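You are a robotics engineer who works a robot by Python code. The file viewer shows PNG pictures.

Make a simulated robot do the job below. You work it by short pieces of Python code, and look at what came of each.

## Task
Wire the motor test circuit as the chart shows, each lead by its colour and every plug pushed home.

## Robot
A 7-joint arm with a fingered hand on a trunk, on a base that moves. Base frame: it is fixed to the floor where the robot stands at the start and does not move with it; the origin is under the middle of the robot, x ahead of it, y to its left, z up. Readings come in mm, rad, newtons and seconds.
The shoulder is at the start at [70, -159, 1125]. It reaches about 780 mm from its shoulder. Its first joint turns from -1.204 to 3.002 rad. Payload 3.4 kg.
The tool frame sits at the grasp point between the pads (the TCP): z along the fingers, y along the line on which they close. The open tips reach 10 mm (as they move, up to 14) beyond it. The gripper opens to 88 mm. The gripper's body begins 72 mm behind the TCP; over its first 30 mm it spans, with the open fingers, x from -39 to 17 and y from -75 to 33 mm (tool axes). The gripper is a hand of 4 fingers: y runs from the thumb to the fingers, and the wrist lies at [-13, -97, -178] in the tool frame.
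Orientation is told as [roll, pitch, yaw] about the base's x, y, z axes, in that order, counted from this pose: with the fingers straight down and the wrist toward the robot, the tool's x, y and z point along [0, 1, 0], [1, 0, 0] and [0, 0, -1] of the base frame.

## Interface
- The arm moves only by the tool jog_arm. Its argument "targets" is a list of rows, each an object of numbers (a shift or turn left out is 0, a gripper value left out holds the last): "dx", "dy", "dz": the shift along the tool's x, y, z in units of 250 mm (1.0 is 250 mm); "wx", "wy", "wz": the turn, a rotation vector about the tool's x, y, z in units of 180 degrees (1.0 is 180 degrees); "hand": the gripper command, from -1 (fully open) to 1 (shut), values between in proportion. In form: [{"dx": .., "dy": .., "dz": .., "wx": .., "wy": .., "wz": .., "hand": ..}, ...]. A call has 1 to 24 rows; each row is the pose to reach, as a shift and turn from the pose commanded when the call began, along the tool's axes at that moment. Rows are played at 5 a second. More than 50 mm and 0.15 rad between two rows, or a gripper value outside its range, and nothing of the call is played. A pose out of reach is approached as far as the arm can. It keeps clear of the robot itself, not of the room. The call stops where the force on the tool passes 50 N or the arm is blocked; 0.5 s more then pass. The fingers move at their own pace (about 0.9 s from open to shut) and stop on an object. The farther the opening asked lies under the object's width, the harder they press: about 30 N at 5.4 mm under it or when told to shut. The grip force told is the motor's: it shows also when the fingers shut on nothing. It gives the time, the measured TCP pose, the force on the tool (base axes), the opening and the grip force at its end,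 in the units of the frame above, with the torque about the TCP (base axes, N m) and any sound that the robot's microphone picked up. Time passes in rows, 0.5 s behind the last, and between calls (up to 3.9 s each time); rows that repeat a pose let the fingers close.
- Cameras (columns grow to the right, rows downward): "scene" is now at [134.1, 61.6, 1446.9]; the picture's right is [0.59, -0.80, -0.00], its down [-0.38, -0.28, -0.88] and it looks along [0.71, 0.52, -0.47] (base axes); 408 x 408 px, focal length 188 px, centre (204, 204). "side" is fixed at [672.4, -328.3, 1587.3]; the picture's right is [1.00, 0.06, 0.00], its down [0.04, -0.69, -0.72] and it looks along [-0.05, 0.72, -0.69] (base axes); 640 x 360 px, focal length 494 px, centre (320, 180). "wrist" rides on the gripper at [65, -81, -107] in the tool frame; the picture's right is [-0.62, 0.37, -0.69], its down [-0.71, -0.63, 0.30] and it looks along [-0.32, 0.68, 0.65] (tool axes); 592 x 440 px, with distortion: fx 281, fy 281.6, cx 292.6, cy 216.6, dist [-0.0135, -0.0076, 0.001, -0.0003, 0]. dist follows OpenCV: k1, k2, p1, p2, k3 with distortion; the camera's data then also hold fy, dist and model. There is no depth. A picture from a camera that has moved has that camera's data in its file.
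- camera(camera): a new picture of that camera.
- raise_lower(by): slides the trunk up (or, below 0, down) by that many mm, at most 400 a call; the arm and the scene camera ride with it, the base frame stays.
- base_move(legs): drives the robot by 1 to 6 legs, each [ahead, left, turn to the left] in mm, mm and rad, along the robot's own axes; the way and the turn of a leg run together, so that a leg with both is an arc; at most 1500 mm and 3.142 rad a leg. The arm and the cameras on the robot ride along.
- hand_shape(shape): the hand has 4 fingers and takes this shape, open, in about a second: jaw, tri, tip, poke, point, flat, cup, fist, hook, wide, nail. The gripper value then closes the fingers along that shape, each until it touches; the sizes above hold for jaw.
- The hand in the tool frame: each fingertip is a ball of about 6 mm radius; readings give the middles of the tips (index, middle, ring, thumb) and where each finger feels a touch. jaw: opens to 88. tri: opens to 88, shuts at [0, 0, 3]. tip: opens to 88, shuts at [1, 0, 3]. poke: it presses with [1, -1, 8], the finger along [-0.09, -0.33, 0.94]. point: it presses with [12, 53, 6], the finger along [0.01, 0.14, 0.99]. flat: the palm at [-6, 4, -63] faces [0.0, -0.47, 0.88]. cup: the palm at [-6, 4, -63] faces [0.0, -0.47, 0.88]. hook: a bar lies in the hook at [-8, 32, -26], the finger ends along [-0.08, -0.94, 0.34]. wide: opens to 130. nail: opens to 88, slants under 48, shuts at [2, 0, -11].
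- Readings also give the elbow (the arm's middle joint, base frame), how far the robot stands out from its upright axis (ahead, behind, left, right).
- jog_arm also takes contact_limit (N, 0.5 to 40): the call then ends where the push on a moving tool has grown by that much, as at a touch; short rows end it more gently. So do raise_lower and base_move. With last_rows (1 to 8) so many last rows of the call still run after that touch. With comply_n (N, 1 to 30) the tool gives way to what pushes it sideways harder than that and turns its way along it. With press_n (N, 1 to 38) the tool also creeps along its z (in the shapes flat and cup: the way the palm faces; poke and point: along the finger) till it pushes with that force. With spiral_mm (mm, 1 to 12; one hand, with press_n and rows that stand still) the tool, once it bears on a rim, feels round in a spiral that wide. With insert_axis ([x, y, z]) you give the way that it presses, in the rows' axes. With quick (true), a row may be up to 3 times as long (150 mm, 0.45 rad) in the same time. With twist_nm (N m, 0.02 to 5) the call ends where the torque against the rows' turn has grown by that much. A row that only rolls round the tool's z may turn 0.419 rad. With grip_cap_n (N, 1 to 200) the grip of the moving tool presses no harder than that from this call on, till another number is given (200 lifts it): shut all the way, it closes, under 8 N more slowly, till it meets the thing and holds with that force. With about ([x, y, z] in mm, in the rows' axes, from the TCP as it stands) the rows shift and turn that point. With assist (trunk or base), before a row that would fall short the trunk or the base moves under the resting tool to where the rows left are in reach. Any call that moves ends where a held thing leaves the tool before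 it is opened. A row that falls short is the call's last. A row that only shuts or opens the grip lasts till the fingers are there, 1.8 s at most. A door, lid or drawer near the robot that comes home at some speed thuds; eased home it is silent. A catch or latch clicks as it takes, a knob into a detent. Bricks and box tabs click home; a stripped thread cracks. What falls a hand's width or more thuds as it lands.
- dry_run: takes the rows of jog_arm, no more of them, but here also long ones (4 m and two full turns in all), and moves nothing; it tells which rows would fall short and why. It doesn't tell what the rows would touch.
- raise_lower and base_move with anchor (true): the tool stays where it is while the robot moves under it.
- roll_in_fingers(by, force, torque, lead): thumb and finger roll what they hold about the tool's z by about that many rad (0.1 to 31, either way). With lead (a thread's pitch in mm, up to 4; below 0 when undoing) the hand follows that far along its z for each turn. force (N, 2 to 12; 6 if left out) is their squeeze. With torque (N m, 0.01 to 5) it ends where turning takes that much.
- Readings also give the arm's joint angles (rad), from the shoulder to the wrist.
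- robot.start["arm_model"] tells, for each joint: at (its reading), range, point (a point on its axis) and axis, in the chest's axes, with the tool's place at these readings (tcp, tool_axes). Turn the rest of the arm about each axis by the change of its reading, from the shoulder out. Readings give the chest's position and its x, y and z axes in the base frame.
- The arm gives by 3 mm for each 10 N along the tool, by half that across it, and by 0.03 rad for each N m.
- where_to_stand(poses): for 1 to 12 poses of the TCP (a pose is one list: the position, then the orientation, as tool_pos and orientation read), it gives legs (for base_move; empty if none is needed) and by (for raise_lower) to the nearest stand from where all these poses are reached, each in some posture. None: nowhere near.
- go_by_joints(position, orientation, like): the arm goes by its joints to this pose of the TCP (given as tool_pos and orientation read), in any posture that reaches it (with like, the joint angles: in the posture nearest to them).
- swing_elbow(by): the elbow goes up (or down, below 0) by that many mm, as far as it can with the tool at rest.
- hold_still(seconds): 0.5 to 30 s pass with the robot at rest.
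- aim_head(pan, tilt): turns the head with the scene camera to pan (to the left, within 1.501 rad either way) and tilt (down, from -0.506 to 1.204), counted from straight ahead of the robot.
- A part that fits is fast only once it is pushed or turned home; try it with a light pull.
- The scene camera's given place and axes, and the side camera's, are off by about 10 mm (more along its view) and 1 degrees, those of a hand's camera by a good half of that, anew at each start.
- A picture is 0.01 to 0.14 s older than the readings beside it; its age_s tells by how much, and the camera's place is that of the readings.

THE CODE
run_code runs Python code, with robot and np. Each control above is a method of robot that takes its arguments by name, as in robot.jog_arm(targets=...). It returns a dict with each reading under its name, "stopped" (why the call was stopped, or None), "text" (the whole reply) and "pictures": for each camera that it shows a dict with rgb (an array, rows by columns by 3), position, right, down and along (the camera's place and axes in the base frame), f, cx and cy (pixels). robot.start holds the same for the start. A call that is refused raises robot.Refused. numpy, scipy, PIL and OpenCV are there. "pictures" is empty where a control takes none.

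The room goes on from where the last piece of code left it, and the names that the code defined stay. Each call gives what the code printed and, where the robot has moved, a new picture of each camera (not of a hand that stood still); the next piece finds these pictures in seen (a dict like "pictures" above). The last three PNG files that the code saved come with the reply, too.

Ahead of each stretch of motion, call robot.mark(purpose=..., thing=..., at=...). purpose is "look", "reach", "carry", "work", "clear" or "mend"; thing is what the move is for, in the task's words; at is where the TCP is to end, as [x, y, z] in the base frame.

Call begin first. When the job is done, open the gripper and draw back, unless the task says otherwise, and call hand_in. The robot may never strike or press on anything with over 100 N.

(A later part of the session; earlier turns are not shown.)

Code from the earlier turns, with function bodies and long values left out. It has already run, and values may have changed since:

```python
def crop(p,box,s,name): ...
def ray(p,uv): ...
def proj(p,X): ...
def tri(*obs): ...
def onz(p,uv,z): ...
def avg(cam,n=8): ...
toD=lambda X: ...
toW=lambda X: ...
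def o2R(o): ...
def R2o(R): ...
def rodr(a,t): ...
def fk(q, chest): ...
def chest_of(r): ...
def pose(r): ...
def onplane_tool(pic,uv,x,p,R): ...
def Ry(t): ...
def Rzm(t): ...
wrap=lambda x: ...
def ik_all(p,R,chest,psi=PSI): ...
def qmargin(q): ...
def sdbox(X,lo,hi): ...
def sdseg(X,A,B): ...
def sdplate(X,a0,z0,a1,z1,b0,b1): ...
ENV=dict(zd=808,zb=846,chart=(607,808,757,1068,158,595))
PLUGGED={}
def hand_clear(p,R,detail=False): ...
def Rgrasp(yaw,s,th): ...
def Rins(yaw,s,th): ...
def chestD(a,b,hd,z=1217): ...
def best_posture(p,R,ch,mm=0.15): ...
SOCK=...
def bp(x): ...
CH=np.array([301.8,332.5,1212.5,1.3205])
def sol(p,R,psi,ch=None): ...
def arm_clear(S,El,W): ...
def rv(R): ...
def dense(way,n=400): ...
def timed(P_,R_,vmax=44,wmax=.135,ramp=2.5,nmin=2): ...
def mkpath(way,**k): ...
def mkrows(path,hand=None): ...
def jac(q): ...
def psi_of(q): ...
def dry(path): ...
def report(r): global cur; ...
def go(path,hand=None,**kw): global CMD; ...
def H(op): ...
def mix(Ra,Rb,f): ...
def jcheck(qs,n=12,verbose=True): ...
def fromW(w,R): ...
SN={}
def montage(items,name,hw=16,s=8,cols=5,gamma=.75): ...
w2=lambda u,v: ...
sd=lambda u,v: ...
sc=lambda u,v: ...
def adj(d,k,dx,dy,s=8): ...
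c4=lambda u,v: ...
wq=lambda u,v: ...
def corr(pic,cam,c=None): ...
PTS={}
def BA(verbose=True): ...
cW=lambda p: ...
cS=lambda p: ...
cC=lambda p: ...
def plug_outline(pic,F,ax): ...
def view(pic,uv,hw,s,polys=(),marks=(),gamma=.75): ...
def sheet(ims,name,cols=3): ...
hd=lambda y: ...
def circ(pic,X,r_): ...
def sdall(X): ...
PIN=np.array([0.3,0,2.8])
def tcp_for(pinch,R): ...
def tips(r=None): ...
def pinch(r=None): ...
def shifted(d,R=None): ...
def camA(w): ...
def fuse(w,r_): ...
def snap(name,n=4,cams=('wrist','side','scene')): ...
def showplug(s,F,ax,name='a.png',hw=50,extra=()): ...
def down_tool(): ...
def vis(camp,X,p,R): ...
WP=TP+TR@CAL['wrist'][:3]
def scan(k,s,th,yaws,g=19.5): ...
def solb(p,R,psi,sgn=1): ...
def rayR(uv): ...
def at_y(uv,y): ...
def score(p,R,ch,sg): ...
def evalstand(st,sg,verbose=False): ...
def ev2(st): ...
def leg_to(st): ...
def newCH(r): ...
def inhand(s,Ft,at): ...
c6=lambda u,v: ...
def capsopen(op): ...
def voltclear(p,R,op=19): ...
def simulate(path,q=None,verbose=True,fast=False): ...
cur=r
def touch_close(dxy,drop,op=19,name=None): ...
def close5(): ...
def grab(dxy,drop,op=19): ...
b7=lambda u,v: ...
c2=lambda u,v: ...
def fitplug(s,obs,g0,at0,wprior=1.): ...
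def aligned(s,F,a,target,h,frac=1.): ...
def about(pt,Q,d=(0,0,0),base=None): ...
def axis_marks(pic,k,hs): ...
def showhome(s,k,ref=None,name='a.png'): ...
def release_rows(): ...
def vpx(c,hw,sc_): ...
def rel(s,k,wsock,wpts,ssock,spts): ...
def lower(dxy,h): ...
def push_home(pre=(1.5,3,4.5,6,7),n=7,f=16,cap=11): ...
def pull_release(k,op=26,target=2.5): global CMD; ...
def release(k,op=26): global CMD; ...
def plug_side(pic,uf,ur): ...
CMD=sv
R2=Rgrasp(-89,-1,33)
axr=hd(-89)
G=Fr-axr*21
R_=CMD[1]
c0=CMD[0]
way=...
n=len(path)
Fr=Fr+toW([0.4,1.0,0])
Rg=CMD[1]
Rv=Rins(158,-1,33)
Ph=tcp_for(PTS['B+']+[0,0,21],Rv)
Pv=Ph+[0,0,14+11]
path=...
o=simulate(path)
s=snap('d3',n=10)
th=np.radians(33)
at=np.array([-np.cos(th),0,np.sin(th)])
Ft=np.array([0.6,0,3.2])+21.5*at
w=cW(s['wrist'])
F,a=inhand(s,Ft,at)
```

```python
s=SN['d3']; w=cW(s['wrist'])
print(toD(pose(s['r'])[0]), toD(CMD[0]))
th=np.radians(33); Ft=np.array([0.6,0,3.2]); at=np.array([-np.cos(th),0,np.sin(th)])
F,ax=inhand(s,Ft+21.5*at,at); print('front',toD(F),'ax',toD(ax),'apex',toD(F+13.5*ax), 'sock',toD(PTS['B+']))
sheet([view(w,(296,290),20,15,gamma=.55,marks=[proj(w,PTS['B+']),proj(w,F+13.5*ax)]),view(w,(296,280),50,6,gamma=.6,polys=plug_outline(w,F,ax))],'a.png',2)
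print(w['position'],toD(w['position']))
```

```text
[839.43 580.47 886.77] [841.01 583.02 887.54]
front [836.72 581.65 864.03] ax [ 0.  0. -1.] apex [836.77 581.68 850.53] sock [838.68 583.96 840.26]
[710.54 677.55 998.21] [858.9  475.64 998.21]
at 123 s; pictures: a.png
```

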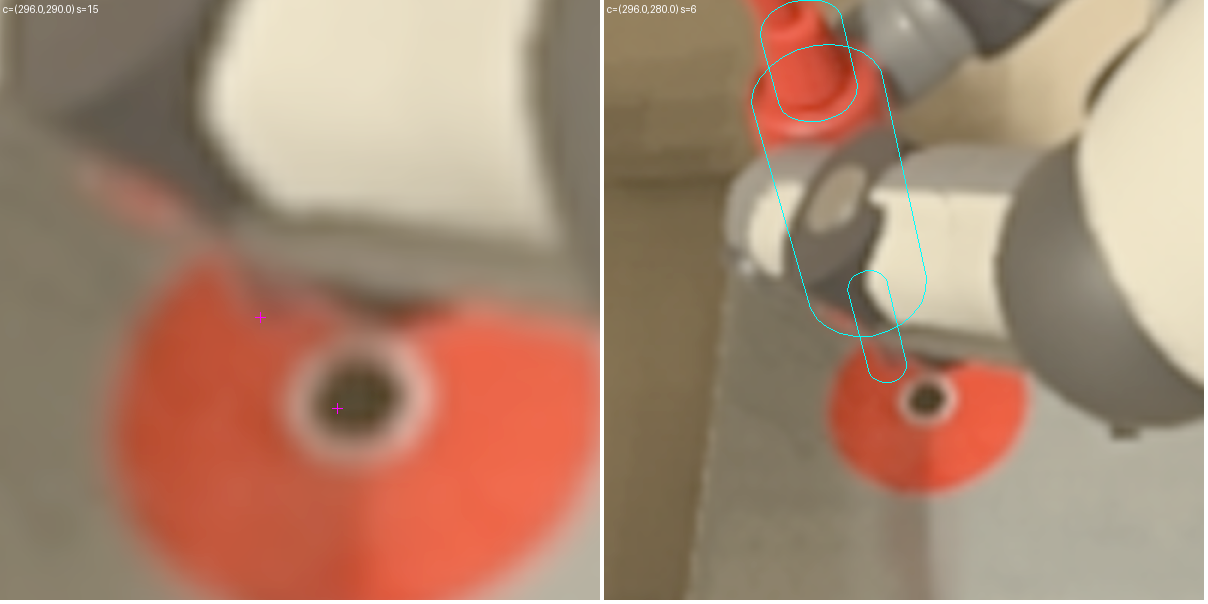

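```python
print(list(SN)[-8:])
ims=[]
for k in list(SN)[-4:]:
    s=SN[k]; w=cW(s['wrist']); F,ax=inhand(s,Ft+21.5*at,at)
    ims.append(view(w,(292,286),14,14,gamma=.55,marks=[proj(w,F+13.5*ax)]))
    print(k,toD(pose(s['r'])[0]),proj(w,F+13.5*ax))
s=snap('d3b',n=24,cams=('wrist','side')); w=cW(s['wrist'])
ims.append(view(w,(292,286),14,14,gamma=.8))
im=w['rgb'].astype(float); g=im[...,1]; g=np.clip((g-g[280:300,284:304].min())/(np.ptp(g[280:300,284:304]))*400,0,255)
ims.append(view({'rgb':np.stack([g]*3,-1).astype(np.uint8)},(292,286),14,14,gamma=.7))
sheet(ims,'a.png',3)
print(toD(onz(w,(299.8,296.4),840.3)))
for z in(850.5,852,853.5): print(z,toD(onz(w,(294.3,289.5),z)))
```

```text
['c5', 'c6', 'c7', 'c8', 'pullS-', 'd1', 'd2', 'd3']
pullS- [829.49 122.31 861.32] [293.38 291.17]
d1 [1019.54   49.53  824.62] [293.38 291.17]
d2 [1019.39   51.02  809.8 ] [293.38 291.17]
d3 [839.43 580.47 886.77] [293.38 291.17]
[839.53 584.5  840.3 ]
850.5 [837.35 582.9  850.5 ]
852 [837.57 581.81 852.  ]
853.5 [837.79 580.72 853.5 ]
at 123 s; pictures: a.png
```

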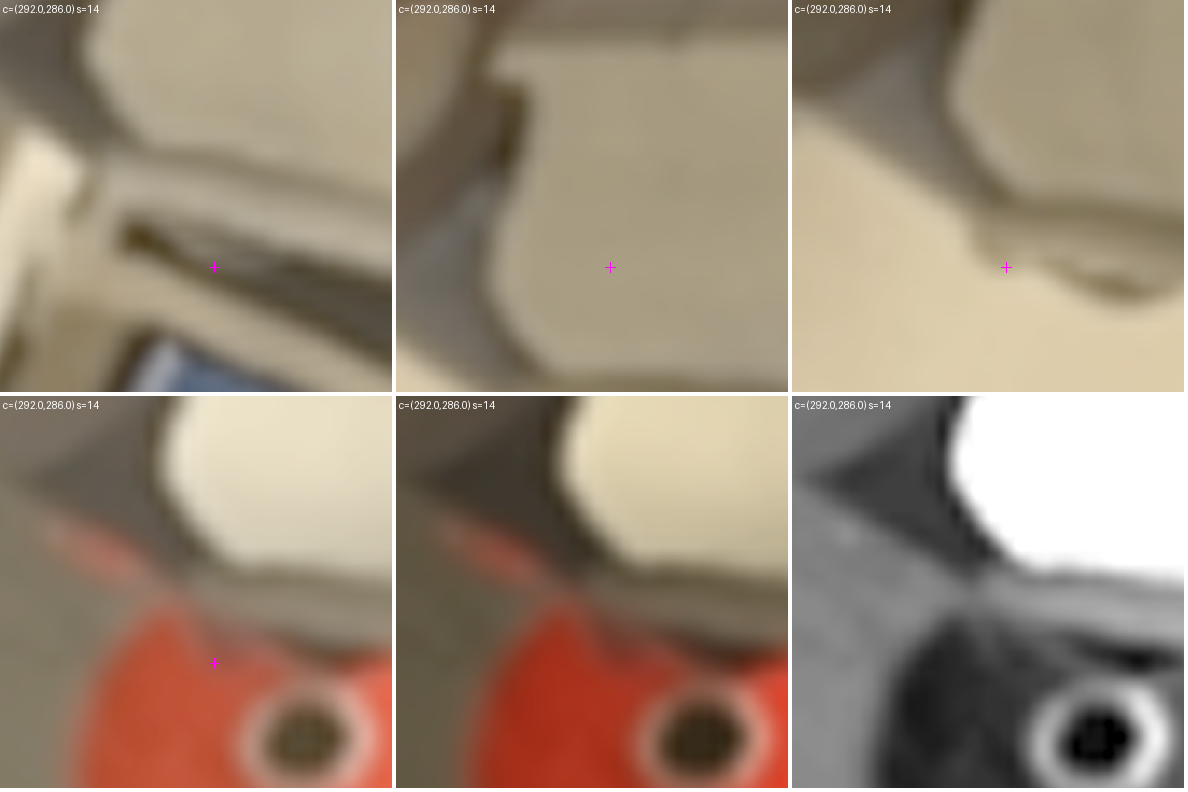

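```python
robot.mark(purpose='carry',thing='red plug into battery + socket',at=[round(x) for x in CMD[0]+toW([2,2.2,-20])])
r=lower((2.0,2.1),10.5)
s=snap('d4',n=6); print(toD(pose(s['r'])[0])); showhome(s,'B+')
```

```text
stopped stopped in row 8: the force on the tool changed by as much as was asked; the commanded pose now lies on the row's line, as far along as the tool got | tcpD [841.52 583.19 872.4 ] | err [0. 0. 0.] [0. 0. 0.] | F [ 0.64 -1.1   0.7 ] M [0.0, 0.03, 0.02] | open 7.0 3.8 | q [ 1.47  0.21  0.81  1.27  0.59 -0.56 -1.15] psi 55 trunk 1209
    fingertips: [[1.8, 9.8, 4.5], [-7.1, -3.3, -46.1], [-21.4, -4.4, -52.3], [0.5, -9.9, 2.8]]
    touch: [[0.2, 6.8, 3.4], -, -, [0.8, -4.6, 3.7]]
    joints allow a turn about the tool's z of: [1.047, -0.873]
    stopped in row 8: the force on the tool changed by as much as was asked; the commanded pose now lies on the row's line, as far along as the tool got
went down 13.7 depth 3.2
[841.29 582.96 872.3 ]
at 125 s; pictures: scene, wrist, side, a.png
```

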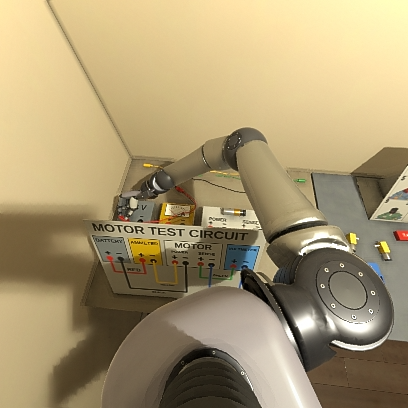

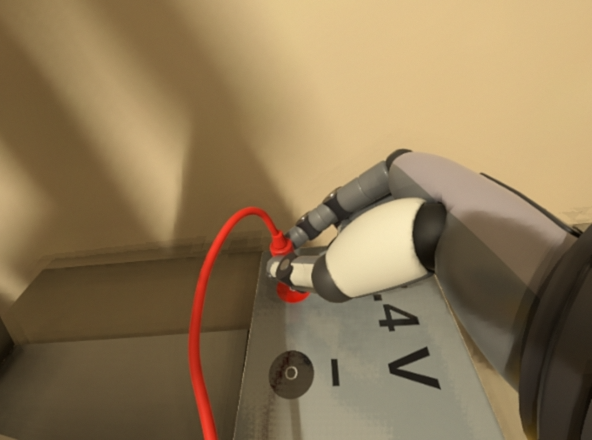

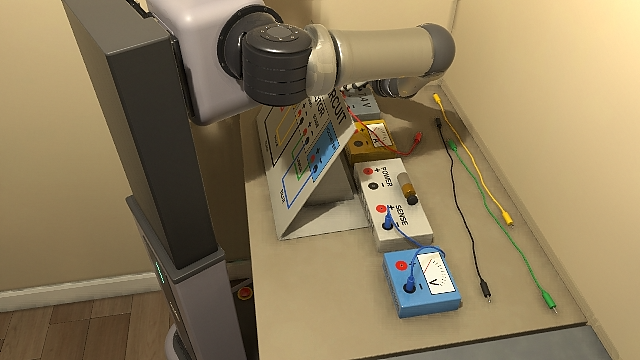

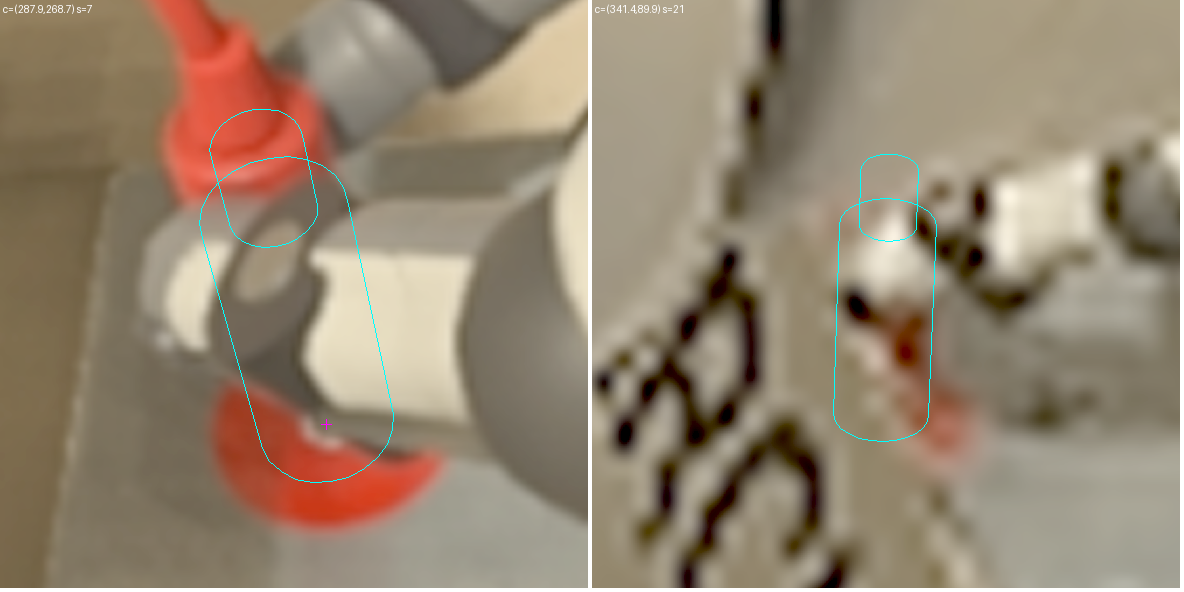

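```python
ims=[]
for k in('d3b','d4'):
    s=SN[k]; w=cW(s['wrist']); F,ax=inhand(s,Ft+21.5*at,at)
    ims.append(view(w,(288,268),42,7,gamma=.6,polys=plug_outline(w,F,ax)))
    print(toD(F+13.5*ax), s['r']['wrist_force'])
sheet(ims,'a.png',2)
```

```text
[836.77 581.68 850.53] [0.6, -0.1, 0.2]
[838.59 584.19 836.06] [0.9, -0.9, 0.7]
at 125 s; pictures: a.png
```

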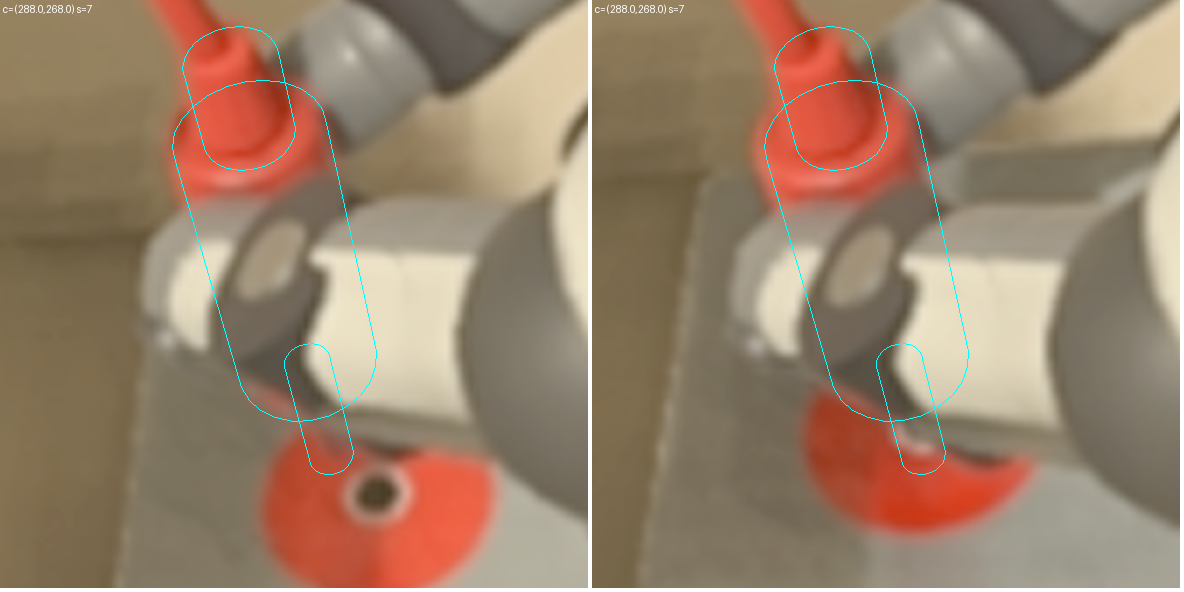

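```python
robot.mark(purpose='work',thing='red plug, push home in battery +',at=[round(x) for x in CMD[0]+[0,0,-10]])
r=push_home(pre=(2,4,6,7.5,9))
print(r['text'][-400:])
s=snap('d5',n=6); print(toD(pose(s['r'])[0]),pinch(s['r'])[2]-840.3); showhome(s,'B+')
```

```text
stopped None | tcpD [843.72 582.92 855.8 ] | err [0. 0. 0.] [0. 0. 0.] | F [ 1.53 -2.05 13.2 ] M [-0.01, 0.05, 0.01] | open 4.6 11.4 | q [ 1.41  0.18  0.81  1.19  0.58 -0.59 -1.16] psi 55 trunk 1209
    mean force: [2.27, -1.16, 11.4]
    fingertips: [[1.3, 8.4, 3.2], [-7.2, -1.8, -48.8], [-21.8, -4.0, -55.1], [1.7, -8.0, 3.1]]
    touch: [[1.9, 6.2, 3.7], -, -, [2.9, -6.5, 2.6]]
    joints allow a turn about the tool's z of: [2.094, -0.698]
    heard: snap
2, -1.155]
elbow: [805.3, 448.7, 1142.9]
joints allow a turn about the tool's z of: [2.094, -0.698]
trunk travel left (down, up): [-831.0, 9.0]
robot x, y, heading: [420.1, 384.2, 0.677]
stands out: [532.0, 251.0, 266.0, 267.0]
chest position: [420.0, 384.3, 1209.1]
chest axes: [[0.7825, 0.6227, 0.0004], [-0.6227, 0.7825, 0.0017], [0.0008, -0.0016, 1.0]]
head pan, tilt: [-0.332, 1.119]
heard: snap
[843.48 582.91 855.68] 14.935631722690005
at 128 s; pictures: scene, wrist, side, a.png
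```

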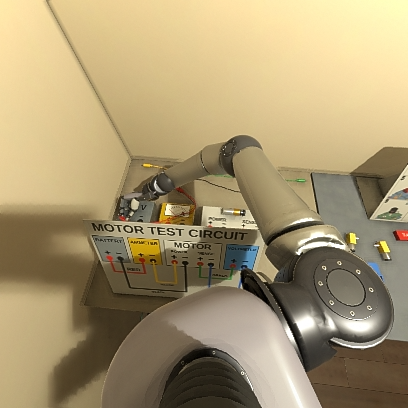

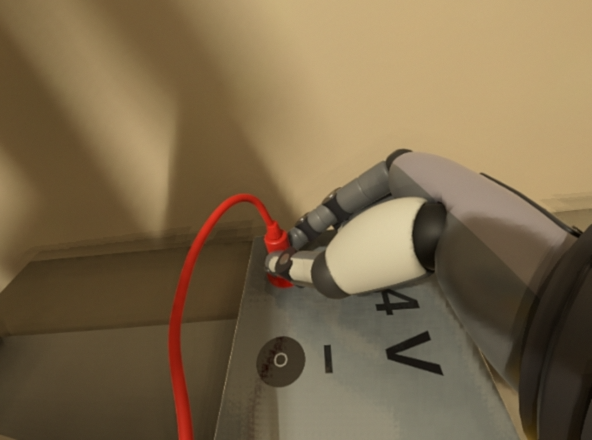

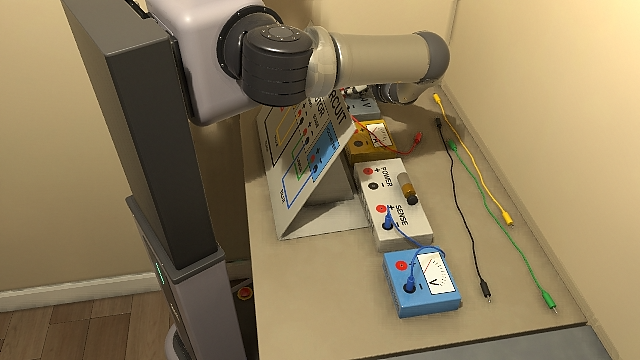

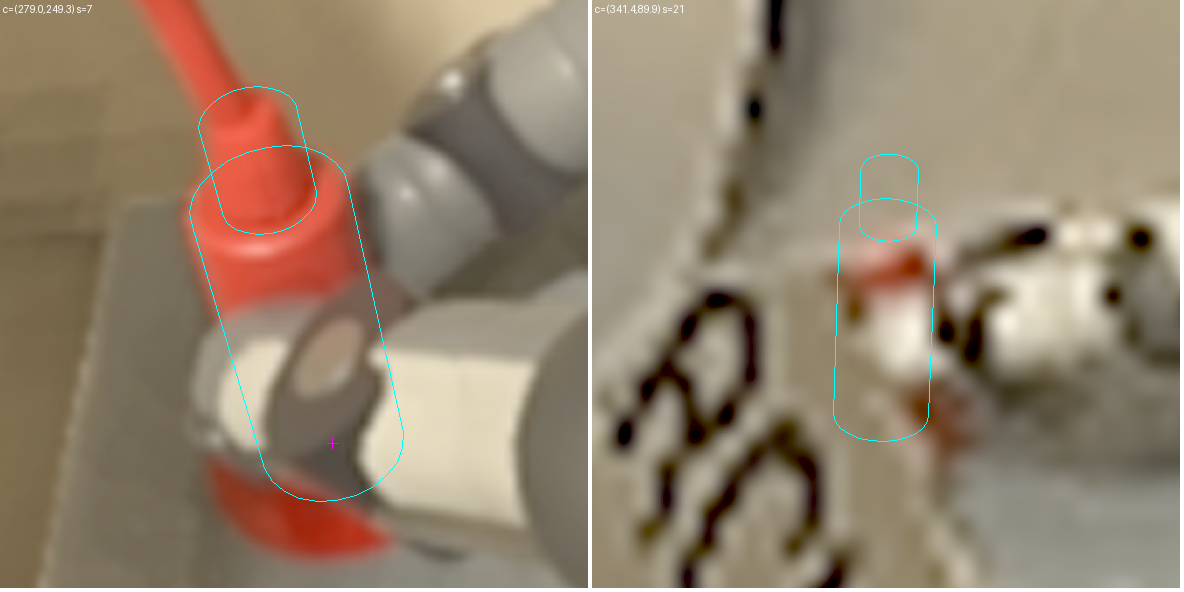

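```python
r=pull_release('B+')
```

```text
stopped None | tcpD [842.45 583.98 859.8 ] | err [-1.27  1.06 -4.79] [-0.43 -0.14  0.17] | F [ 1.08 -1.01  2.8 ] M [-0.01, 0.01, -0.01] | open 4.7 7.0 | q [ 1.43  0.19  0.81  1.22  0.58 -0.58 -1.15] psi 55 trunk 1209
    mean force: [1.5, -0.47, 2.63]
    fingertips: [[1.1, 9.1, 4.0], [-7.2, -1.8, -48.8], [-21.8, -4.0, -55.1], [0.0, -8.4, 1.1]]
    touch: [[1.1, 5.9, 3.2], -, -, [0.2, -5.9, 3.4]]
    joints allow a turn about the tool's z of: [1.047, -0.698]
pinch height 18.1
at 129 s; pictures: scene, wrist, side, b.png
```

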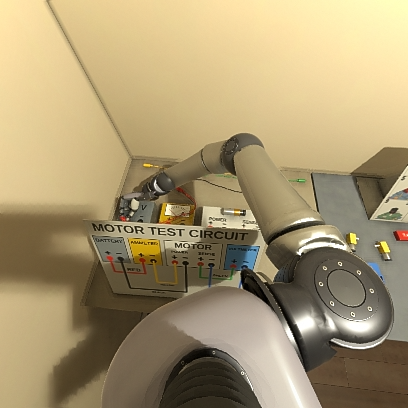

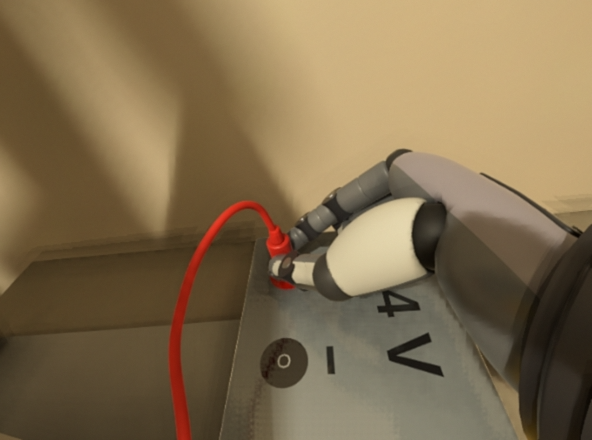

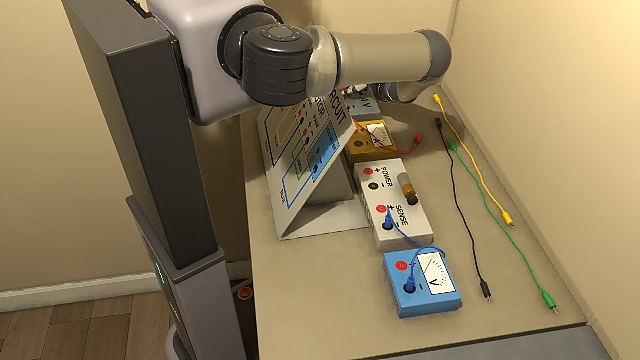

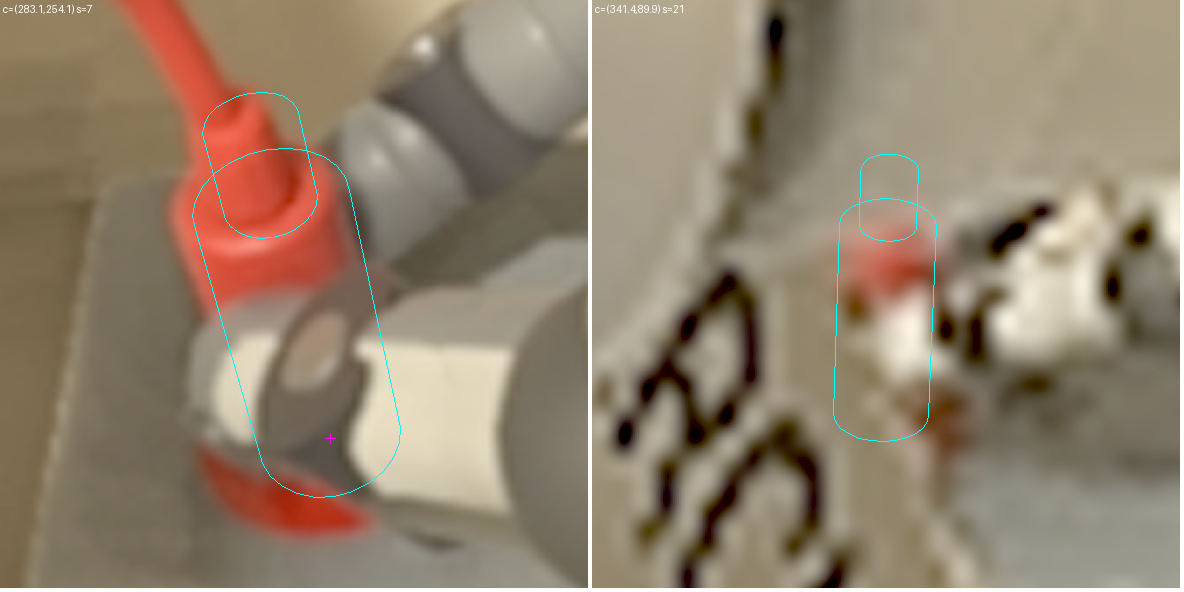

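```python
r=pull_release('B+',target=5)
```

```text
stopped None | tcpD [840.31 583.3  862.3 ] | err [-3.42  0.38 -6.66] [-0.5  -0.17  0.4 ] | F [-0.01 -0.82 -4.8 ] M [0.01, 0.0, 0.02] | open 4.3 6.9 | q [ 1.44  0.2   0.81  1.24  0.58 -0.57 -1.15] psi 55 trunk 1209
    mean force: [0.58, -0.69, -4.26]
    fingertips: [[1.1, 9.1, 4.0], [-7.2, -2.1, -48.6], [-20.8, -3.9, -54.4], [-2.9, -8.4, 1.9]]
    touch: [[0.4, 5.5, 4.8], -, -, [-2.2, -6.5, 2.9]]
    joints allow a turn about the tool's z of: [1.047, -0.698]
pinch height 19.7
at 131 s; pictures: scene, wrist, side, b.png
```

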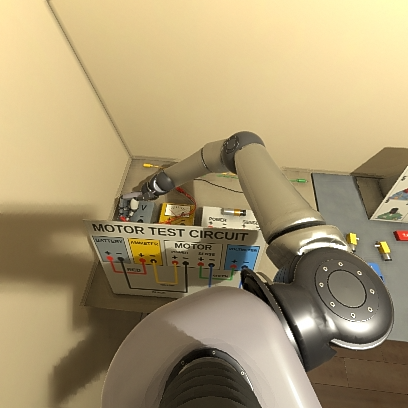

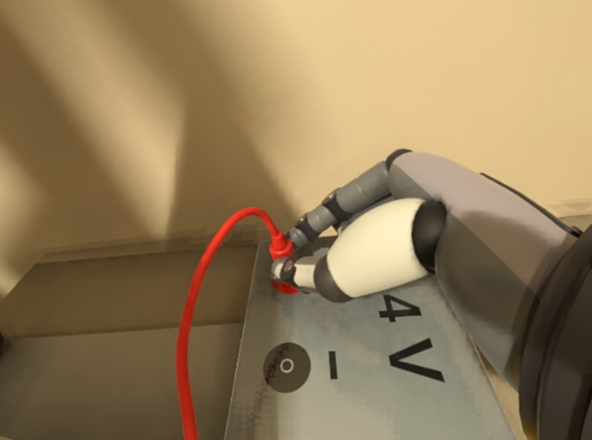

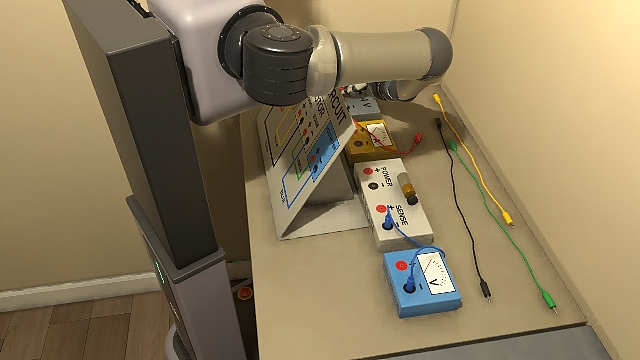

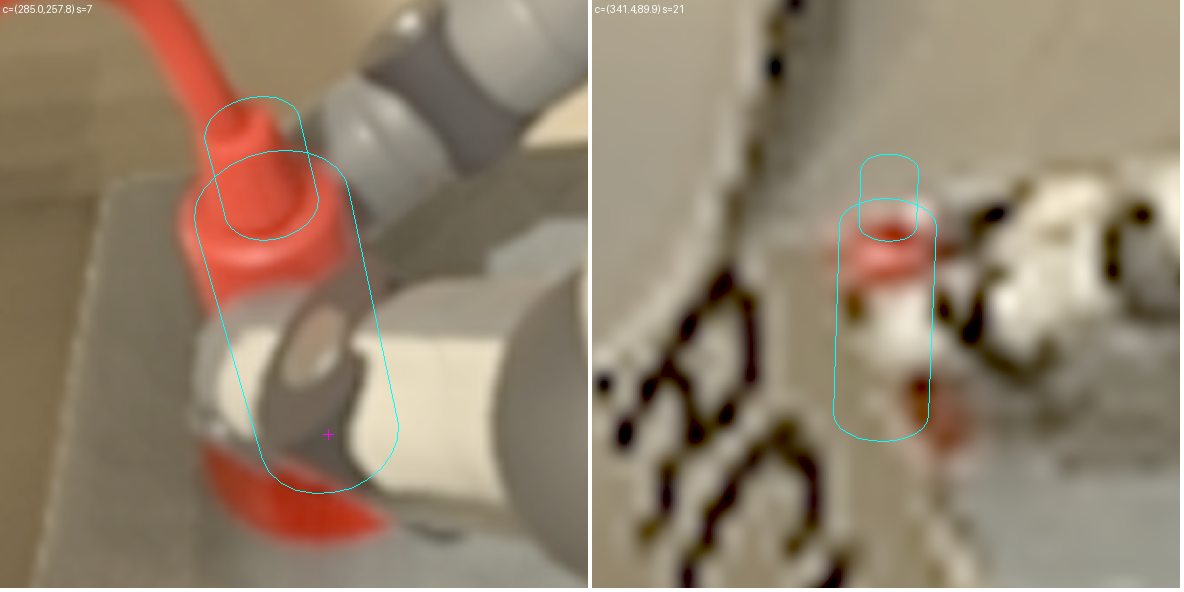

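```python
s=snap('d6',n=12); sp=cS(s['side']); sc=cC(s['scene'])
sheet([view(sp,(418,138),14,21,gamma=.8),view(sp,(395,130),60,5,gamma=.8),view(sc,(182,192),25,12,gamma=.7)],'a.png',3)
```

```text
at 131 s; pictures: a.png
```

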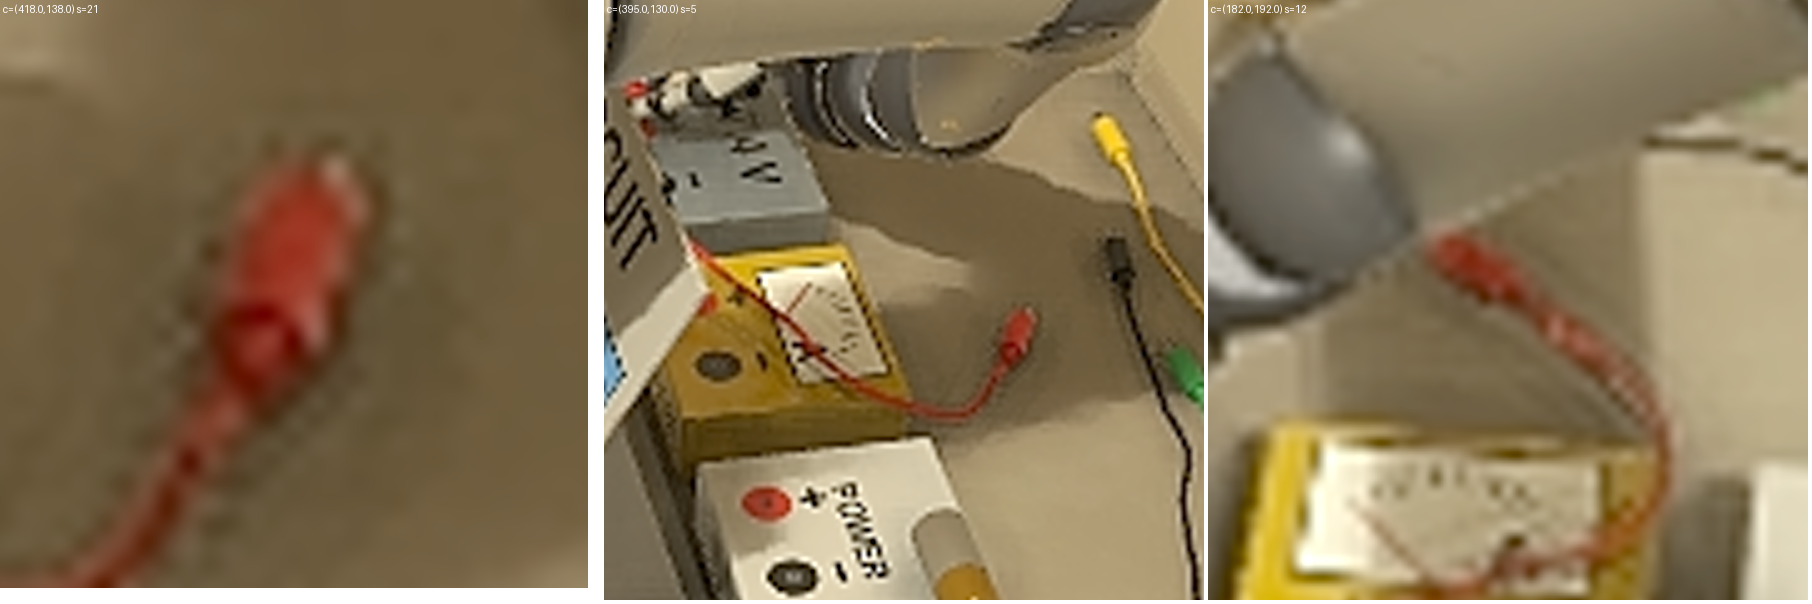

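```python
Xf,e=tri((sp,(419.2,133.3)),(sc,(176.3,187.4))); print(toD(Xf),e)
Xr,e=tri((sp,(417,140.2)),(sc,(181.2,190.3))); print(toD(Xr),e)
F,a=plug_side(sp,(419.2,133.3),(417,140.2))
F2,a2=plug_side(sc,(176.3,187.4),(181.2,190.3))
sheet([view(sp,(418,138),14,21,gamma=.8,polys=plug_outline(sp,F,a)),view(sc,(182,192),14,21,gamma=.7,polys=plug_outline(sc,F,a))],'a.png',3)
print(ENV)
```

```text
[1005.63  431.59  804.91] [1.5 1.5]
[993.96 410.55 801.86] [0.31 0.31]
front [1006.57  430.86  806.3 ] len 29.2 heading 59.8
front [1003.1   431.14  806.3 ] len 24.5 heading 60.7
{'zd': 800.3, 'zb': 840.3, 'chart': (610, 801, 760, 1066, 157, 585)}
at 131 s; pictures: a.png
```

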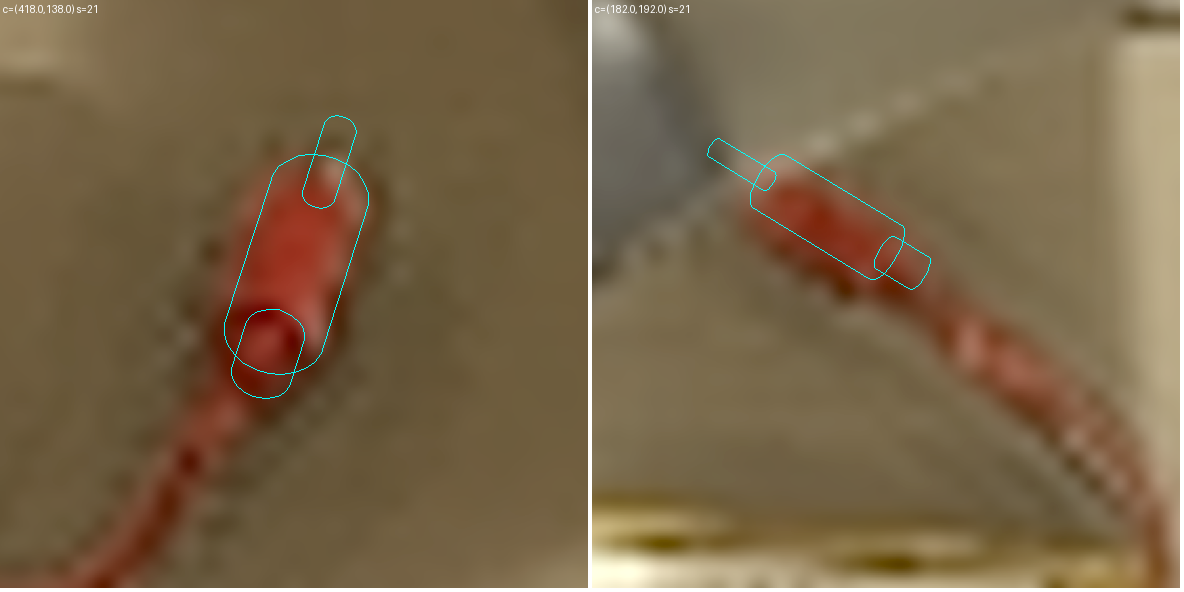

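```python
print(PIN,WP)
PLUGGED['B+']=SOCK['B+']
for s_ in(1,-1):
    for th_ in(33,38):
        R=Rgrasp(60,s_,th_); Fw=toW([1005.8,431,806.3]); pw=Fw-hd(60)*19.5+[0,0,1.2]; p=tcp_for(pw,R)
        x=best_posture(p,R,CH); print('grasp',s_,th_,hand_clear(p,R,True),None if x is None else bp(x))
for s_ in(1,-1):
    print('s',s_); scan('A+',s_,36,range(100,230,10))
```

```text
[0.3 0.  2.8] [  62.84  -89.38 -108.77]
grasp 1 33 {'desk': (13, 1), 'boxes': (20, 11)} c65 psi52 d406 rng(8, 88)
grasp 1 38 {'desk': (9, 1), 'boxes': (16, 11)} c55 psi32 d403 rng(8, 88)
grasp -1 33 {'desk': (13, 8), 'boxes': (31, 6)} c62 psi-32 d492 rng(-32, 100)
grasp -1 38 {'desk': (12, 8), 'boxes': (27, 6)} c69 psi-32 d487 rng(-32, 100)
s 1
100 {'boxes': 20} c95 psi-12 d429 rng(-12, 108) vis side 6 12 wrist 24 27
110 {'boxes': 20} c100 psi-8 d453 rng(-12, 100) vis side 7 13 wrist 24 27
120 {'boxes': 20} c94 psi-4 d475 rng(-8, 92) vis side 6 13 wrist 24 27
130 {'boxes': 20} c88 psi-4 d495 rng(-8, 88) vis side 9 15 wrist 24 27
140 {'boxes': 20} c82 psi0 d514 rng(-4, 88) vis side 11 17 wrist 24 27
150 {'boxes': 20} c72 psi4 d530 rng(4, 88) vis side 12 19 wrist 24 27
160 {'boxes': 20} c61 psi12 d543 rng(12, 68) vis side 14 21 wrist 24 27
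170 {'boxes': 20} c49 psi20 d554 rng(20, 32) vis side 14 21 wrist 24 27
s -1
100 {'chart': 11, 'strut': 4, 'boxes': 10} c1 psi28 d309 rngNone vis side -36 -31 wrist -4 -1
110 {'chart': 23, 'boxes': 10} c27 psi48 d320 rng(12, 96) vis side -22 -25 wrist -4 -1
120 {'boxes': 10} c46 psi40 d336 rng(-8, 119) vis side 3 5 wrist -4 -1
130 {'boxes': 10} c48 psi-8 d356 rng(-12, 119) vis side 9 15 wrist -4 -1
140 {'boxes': 10} c44 psi-16 d378 rng(-16, 119) vis side 12 19 wrist -4 -1
150 {'boxes': 10} c50 psi-16 d402 rng(-16, 119) vis side 12 19 wrist -4 -1
160 {'boxes': 10} c65 psi-16 d427 rng(-16, 124) vis side 12 19 wrist -4 -1
170 {'boxes': 10} c80 psi-16 d451 rng(-16, 100) vis side 12 19 wrist -4 -1
180 {'boxes': 10} c87 psi0 d475 rng(-16, 92) vis side 13 20 wrist -4 -1
190 {'boxes': 10} c80 psi0 d498 rng(-12, 84) vis side 14 20 wrist -4 -1
200 {'boxes': 10} c72 psi4 d518 rng(-8, 84) vis side 15 21 wrist -4 -1
210 {'boxes': 10} c60 psi4 d537 rng(-4, 80) vis side 16 23 wrist -4 -1
220 {'boxes': 10} c46 psi12 d553 rng(4, 76) vis side 17 24 wrist -4 -1
at 131 s; pictures: none, as the robot has not moved
```

```python
ad=lambda A,B:round(np.degrees(np.linalg.norm(rv(A.T@B))))
CMD0=CMD; P0=pose(cur)
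def plan_pick(P0,yaw0,Fw,head,s_,th_,g,hmid=70,fm=.45,pre=15,wd=22):
    R=Rgrasp(head,s_,th_); pw=Fw-hd(head)*g+[0,0,1.2]; p=tcp_for(pw,R)
    w1=(P0[0]-hd(yaw0)*wd+[0,0,wd],P0[1]); pm=(w1[0]+p)/2; pm[2]=max(w1[0][2],p[2])+hmid-40
    return [w1,(pm,mix(P0[1],R,fm)),(p+[0,0,pre+30],mix(P0[1],R,.95)),(p+[0,0,pre],R)]
for s_,th_ in((1,36),(-1,34)):
    way=plan_pick(P0,158,Fw,60,s_,th_,19.5); print('s',s_,'turn',ad(P0[1],way[-1][1]),[(y,ad(way[-1][1],Rins(y,s_,th_))) for y in(120,135,150,165,180,195)])
    path=timed(*dense([P0]+way)); o=simulate(path)
```

```text
s 1 turn 100 [(120, 139), (135, 129), (150, 120), (165, 112), (180, 104), (195, 98)]
0 [846. 582. 869.] [ 1.45  0.2   0.8   1.24  0.58 -0.58 -1.14] psi54 h15 a54 e0 (-48, 92)
3 [895. 541. 905.] [ 1.59  0.45  0.83  1.53  0.65 -0.35 -1.16] psi57 h56 a73 e0 (-68, 104)
6 [919. 506. 914.] [ 1.33  0.78  1.26  1.85  0.62  0.24 -1.26] psi82 h73 a59 e0 (-68, 119)
9 [945. 473. 911.] [ 1.09  0.87  1.53  2.02  0.3   0.72 -0.96] psi94 h77 a51 e0 (-59, 128)
12 [980. 430. 888.] [ 0.99  0.86  1.58  2.03  0.14  1.09 -0.72] psi97 h65 a43 e0 (-48, 128)
15 [995. 412. 833.] [ 0.88  0.7   1.57  1.86  0.03  1.36 -0.53] psi102 h34 a11 e0 (-24, 104)
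16 [995. 412. 825.] [ 0.87  0.67  1.56  1.83  0.02  1.37 -0.51] psi102 h26 a6 e0 (-20, 100)
rows 17 min hand 15 min arm 6 qm 0.46 maxerr 0.3
s -1 turn 116 [(120, 139), (135, 129), (150, 120), (165, 112), (180, 104), (195, 98)]
0 [846. 581. 869.] [ 1.45  0.2   0.8   1.24  0.58 -0.58 -1.14] psi54 h15 a54 e0 (-48, 92)
3 [894. 543. 904.] [ 1.6   0.29  0.75  1.27  0.46 -0.71 -1.22] psi49 h63 a73 e0 (-72, 100)
6 [914. 513. 913.] [ 1.67  0.37  0.75  1.32  0.31 -0.74 -1.48] psi49 h72 a81 e0 (-80, 108)
9 [935. 486. 914.] [ 1.72  0.45  0.76  1.38  0.16 -0.73 -1.75] psi51 h76 a73 e0 (-84, 112)
12 [963. 451. 902.] [ 1.72  0.55  0.78  1.41  0.   -0.73 -2.07] psi53 h65 a62 e0 (-88, 116)
15 [992. 417. 871.] [ 1.63  0.65  0.83  1.4  -0.14 -0.71 -2.45] psi56 h57 a54 e0 (-84, 116)
18 [995. 413. 825.] [ 1.47  0.66  0.92  1.34 -0.23 -0.66 -2.7 ] psi59 h28 a63 e0 (-76, 112)
rows 19 min hand 15 min arm 54 qm 0.3 maxerr 0.2
at 131 s; pictures: none, as the robot has not moved
```

```python
r=release('B+')
way=plan_pick(CMD,158,Fw,60,-1,33,22)
path=mkpath(way); o=simulate(path); dry(path)
```

```text
stopped None | tcpD [841.61 583.17 861.9 ] | err [-2.11  0.24 -6.06] [-0.45 -0.19  0.4 ] | F [ 0.07 -0.12  0.3 ] M [-0.01, 0.02, 0.04] | open 26.9 0.1 | q [ 1.44  0.2   0.81  1.24  0.58 -0.57 -1.15] psi 55 trunk 1209
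    mean force: [-0.12, 0.01, -0.34]
    fingertips: [[-0.1, 18.6, 2.7], [-7.0, -3.0, -40.2], [-20.9, -5.9, -46.3], [0.0, -19.1, 2.3]]
    joints allow a turn about the tool's z of: [1.047, -0.698]
0 [847. 581. 868.] [ 1.45  0.2   0.8   1.23  0.58 -0.59 -1.14] psi54 h15 a53 e0 (-48, 92)
3 [894. 543. 904.] [ 1.59  0.29  0.75  1.26  0.46 -0.71 -1.22] psi49 h62 a73 e0 (-72, 100)
6 [915. 512. 912.] [ 1.67  0.37  0.75  1.32  0.31 -0.74 -1.47] psi49 h72 a80 e0 (-80, 108)
9 [934. 485. 913.] [ 1.72  0.44  0.76  1.38  0.16 -0.74 -1.75] psi51 h75 a72 e0 (-84, 112)
12 [963. 450. 902.] [ 1.72  0.55  0.77  1.41  0.   -0.74 -2.06] psi52 h64 a61 e0 (-88, 116)
15 [991. 415. 871.] [ 1.64  0.65  0.82  1.4  -0.14 -0.72 -2.43] psi55 h57 a54 e0 (-84, 116)
18 [994. 411. 825.] [ 1.48  0.66  0.9   1.35 -0.23 -0.66 -2.68] psi58 h28 a63 e0 (-76, 112)
rows 19 min hand 15 min arm 53 qm 0.32 maxerr 0.2
dry: every row is in reach
at 133 s; pictures: scene, wrist, side
```

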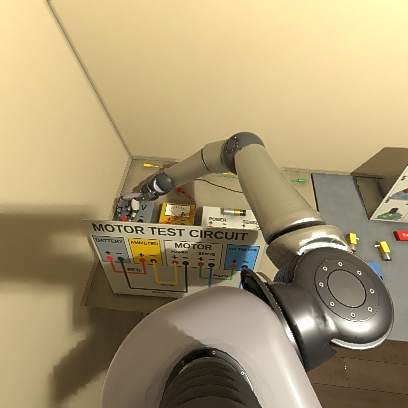

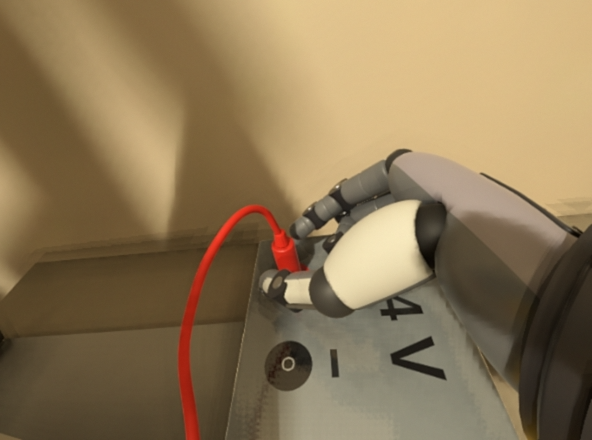

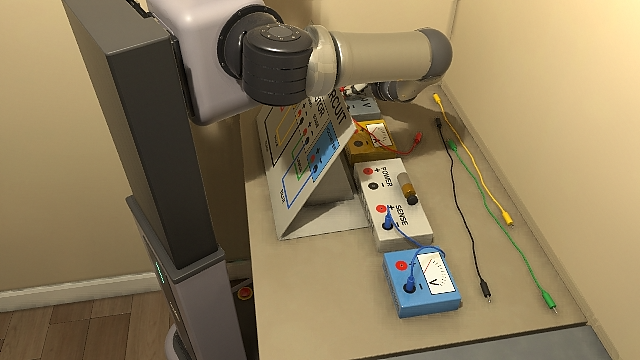

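```python
robot.mark(purpose='reach',thing='second red plug',at=[round(x) for x in way[-1][0]])
n=len(path); r=go(path,hand=[H(26)]*6+[H(21)]*(n-6))
s=snap('e1',n=8); F0=Fw.copy(); showplug(s,F0,hd(60)); print(toD(tips())[[0,3]])
```

```text
stopped None | tcpD [993.81 409.9  823.8 ] | err [-0.35 -0.95 -1.21] [ 0.21  0.01 -0.05] | F [ 0.36 -0.61  0.8 ] M [0.02, 0.01, 0.03] | open 21.5 0.0 | q [ 1.48  0.66  0.9   1.35 -0.23 -0.66 -2.68] psi 58 trunk 1209
    fingertips: [[0.4, 15.7, 2.4], [-7.8, -3.0, -40.5], [-20.9, -5.9, -46.3], [0.0, -17.7, 1.9]]
    joints allow a turn about the tool's z of: [1.745, -2.443]
[[ 980.71  418.61  821.6 ]
 [1009.65  401.94  822.17]]
at 137 s; pictures: scene, wrist, side, a.png
```

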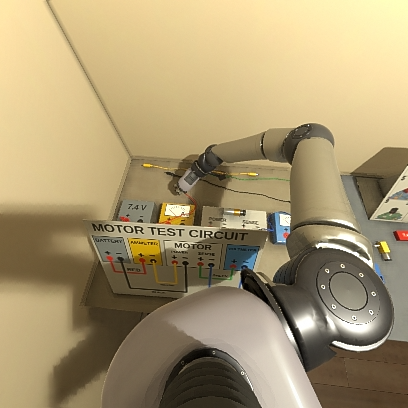

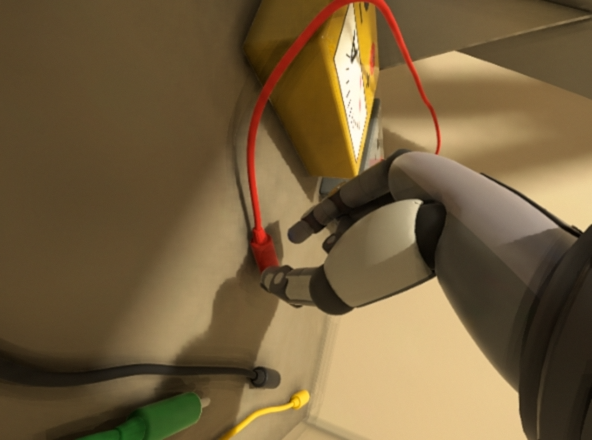

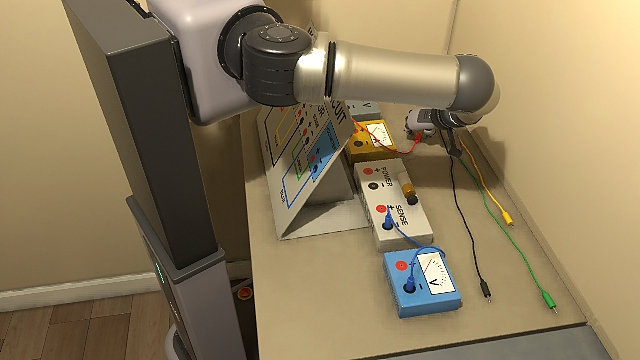

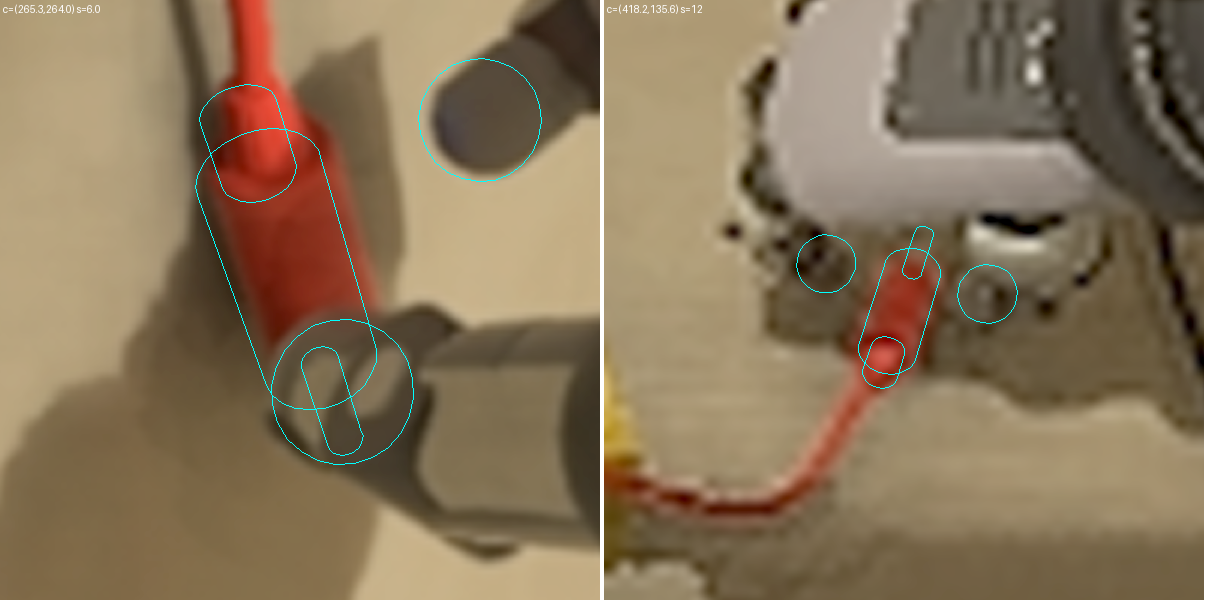

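```python
s=snap('e1',n=20); w=cW(s['wrist']); sp=cS(s['side'])
def latshift(head,l,f=0,z=0): return hd(head+90)*l+hd(head)*f+[0,0,z]
Fx=F0+latshift(60,1.5,-1,0.6)
sheet([view(w,(263,250),30,10,gamma=.5),view(w,(263,250),30,10,gamma=.5,polys=plug_outline(w,Fx,hd(60))),view(sp,(418,135),15,20,gamma=.5),view(sp,(418,135),15,20,gamma=.5,polys=plug_outline(sp,Fx,hd(60))+[circ(sp,t,5.3) for t in tips(s['r'])[[0,3]]])],'a.png',2)
d=pinch(s['r'])-Fx; print('pinch rel: along',d@hd(60),'left',d@hd(150),'up',d[2]); print(toD(w['position']))
```

```text
pinch rel: along -22.516424252328285 left -2.4806911800332045 up 15.258633256967755
[1015.02  268.07  881.03]
at 137 s; pictures: a.png
```

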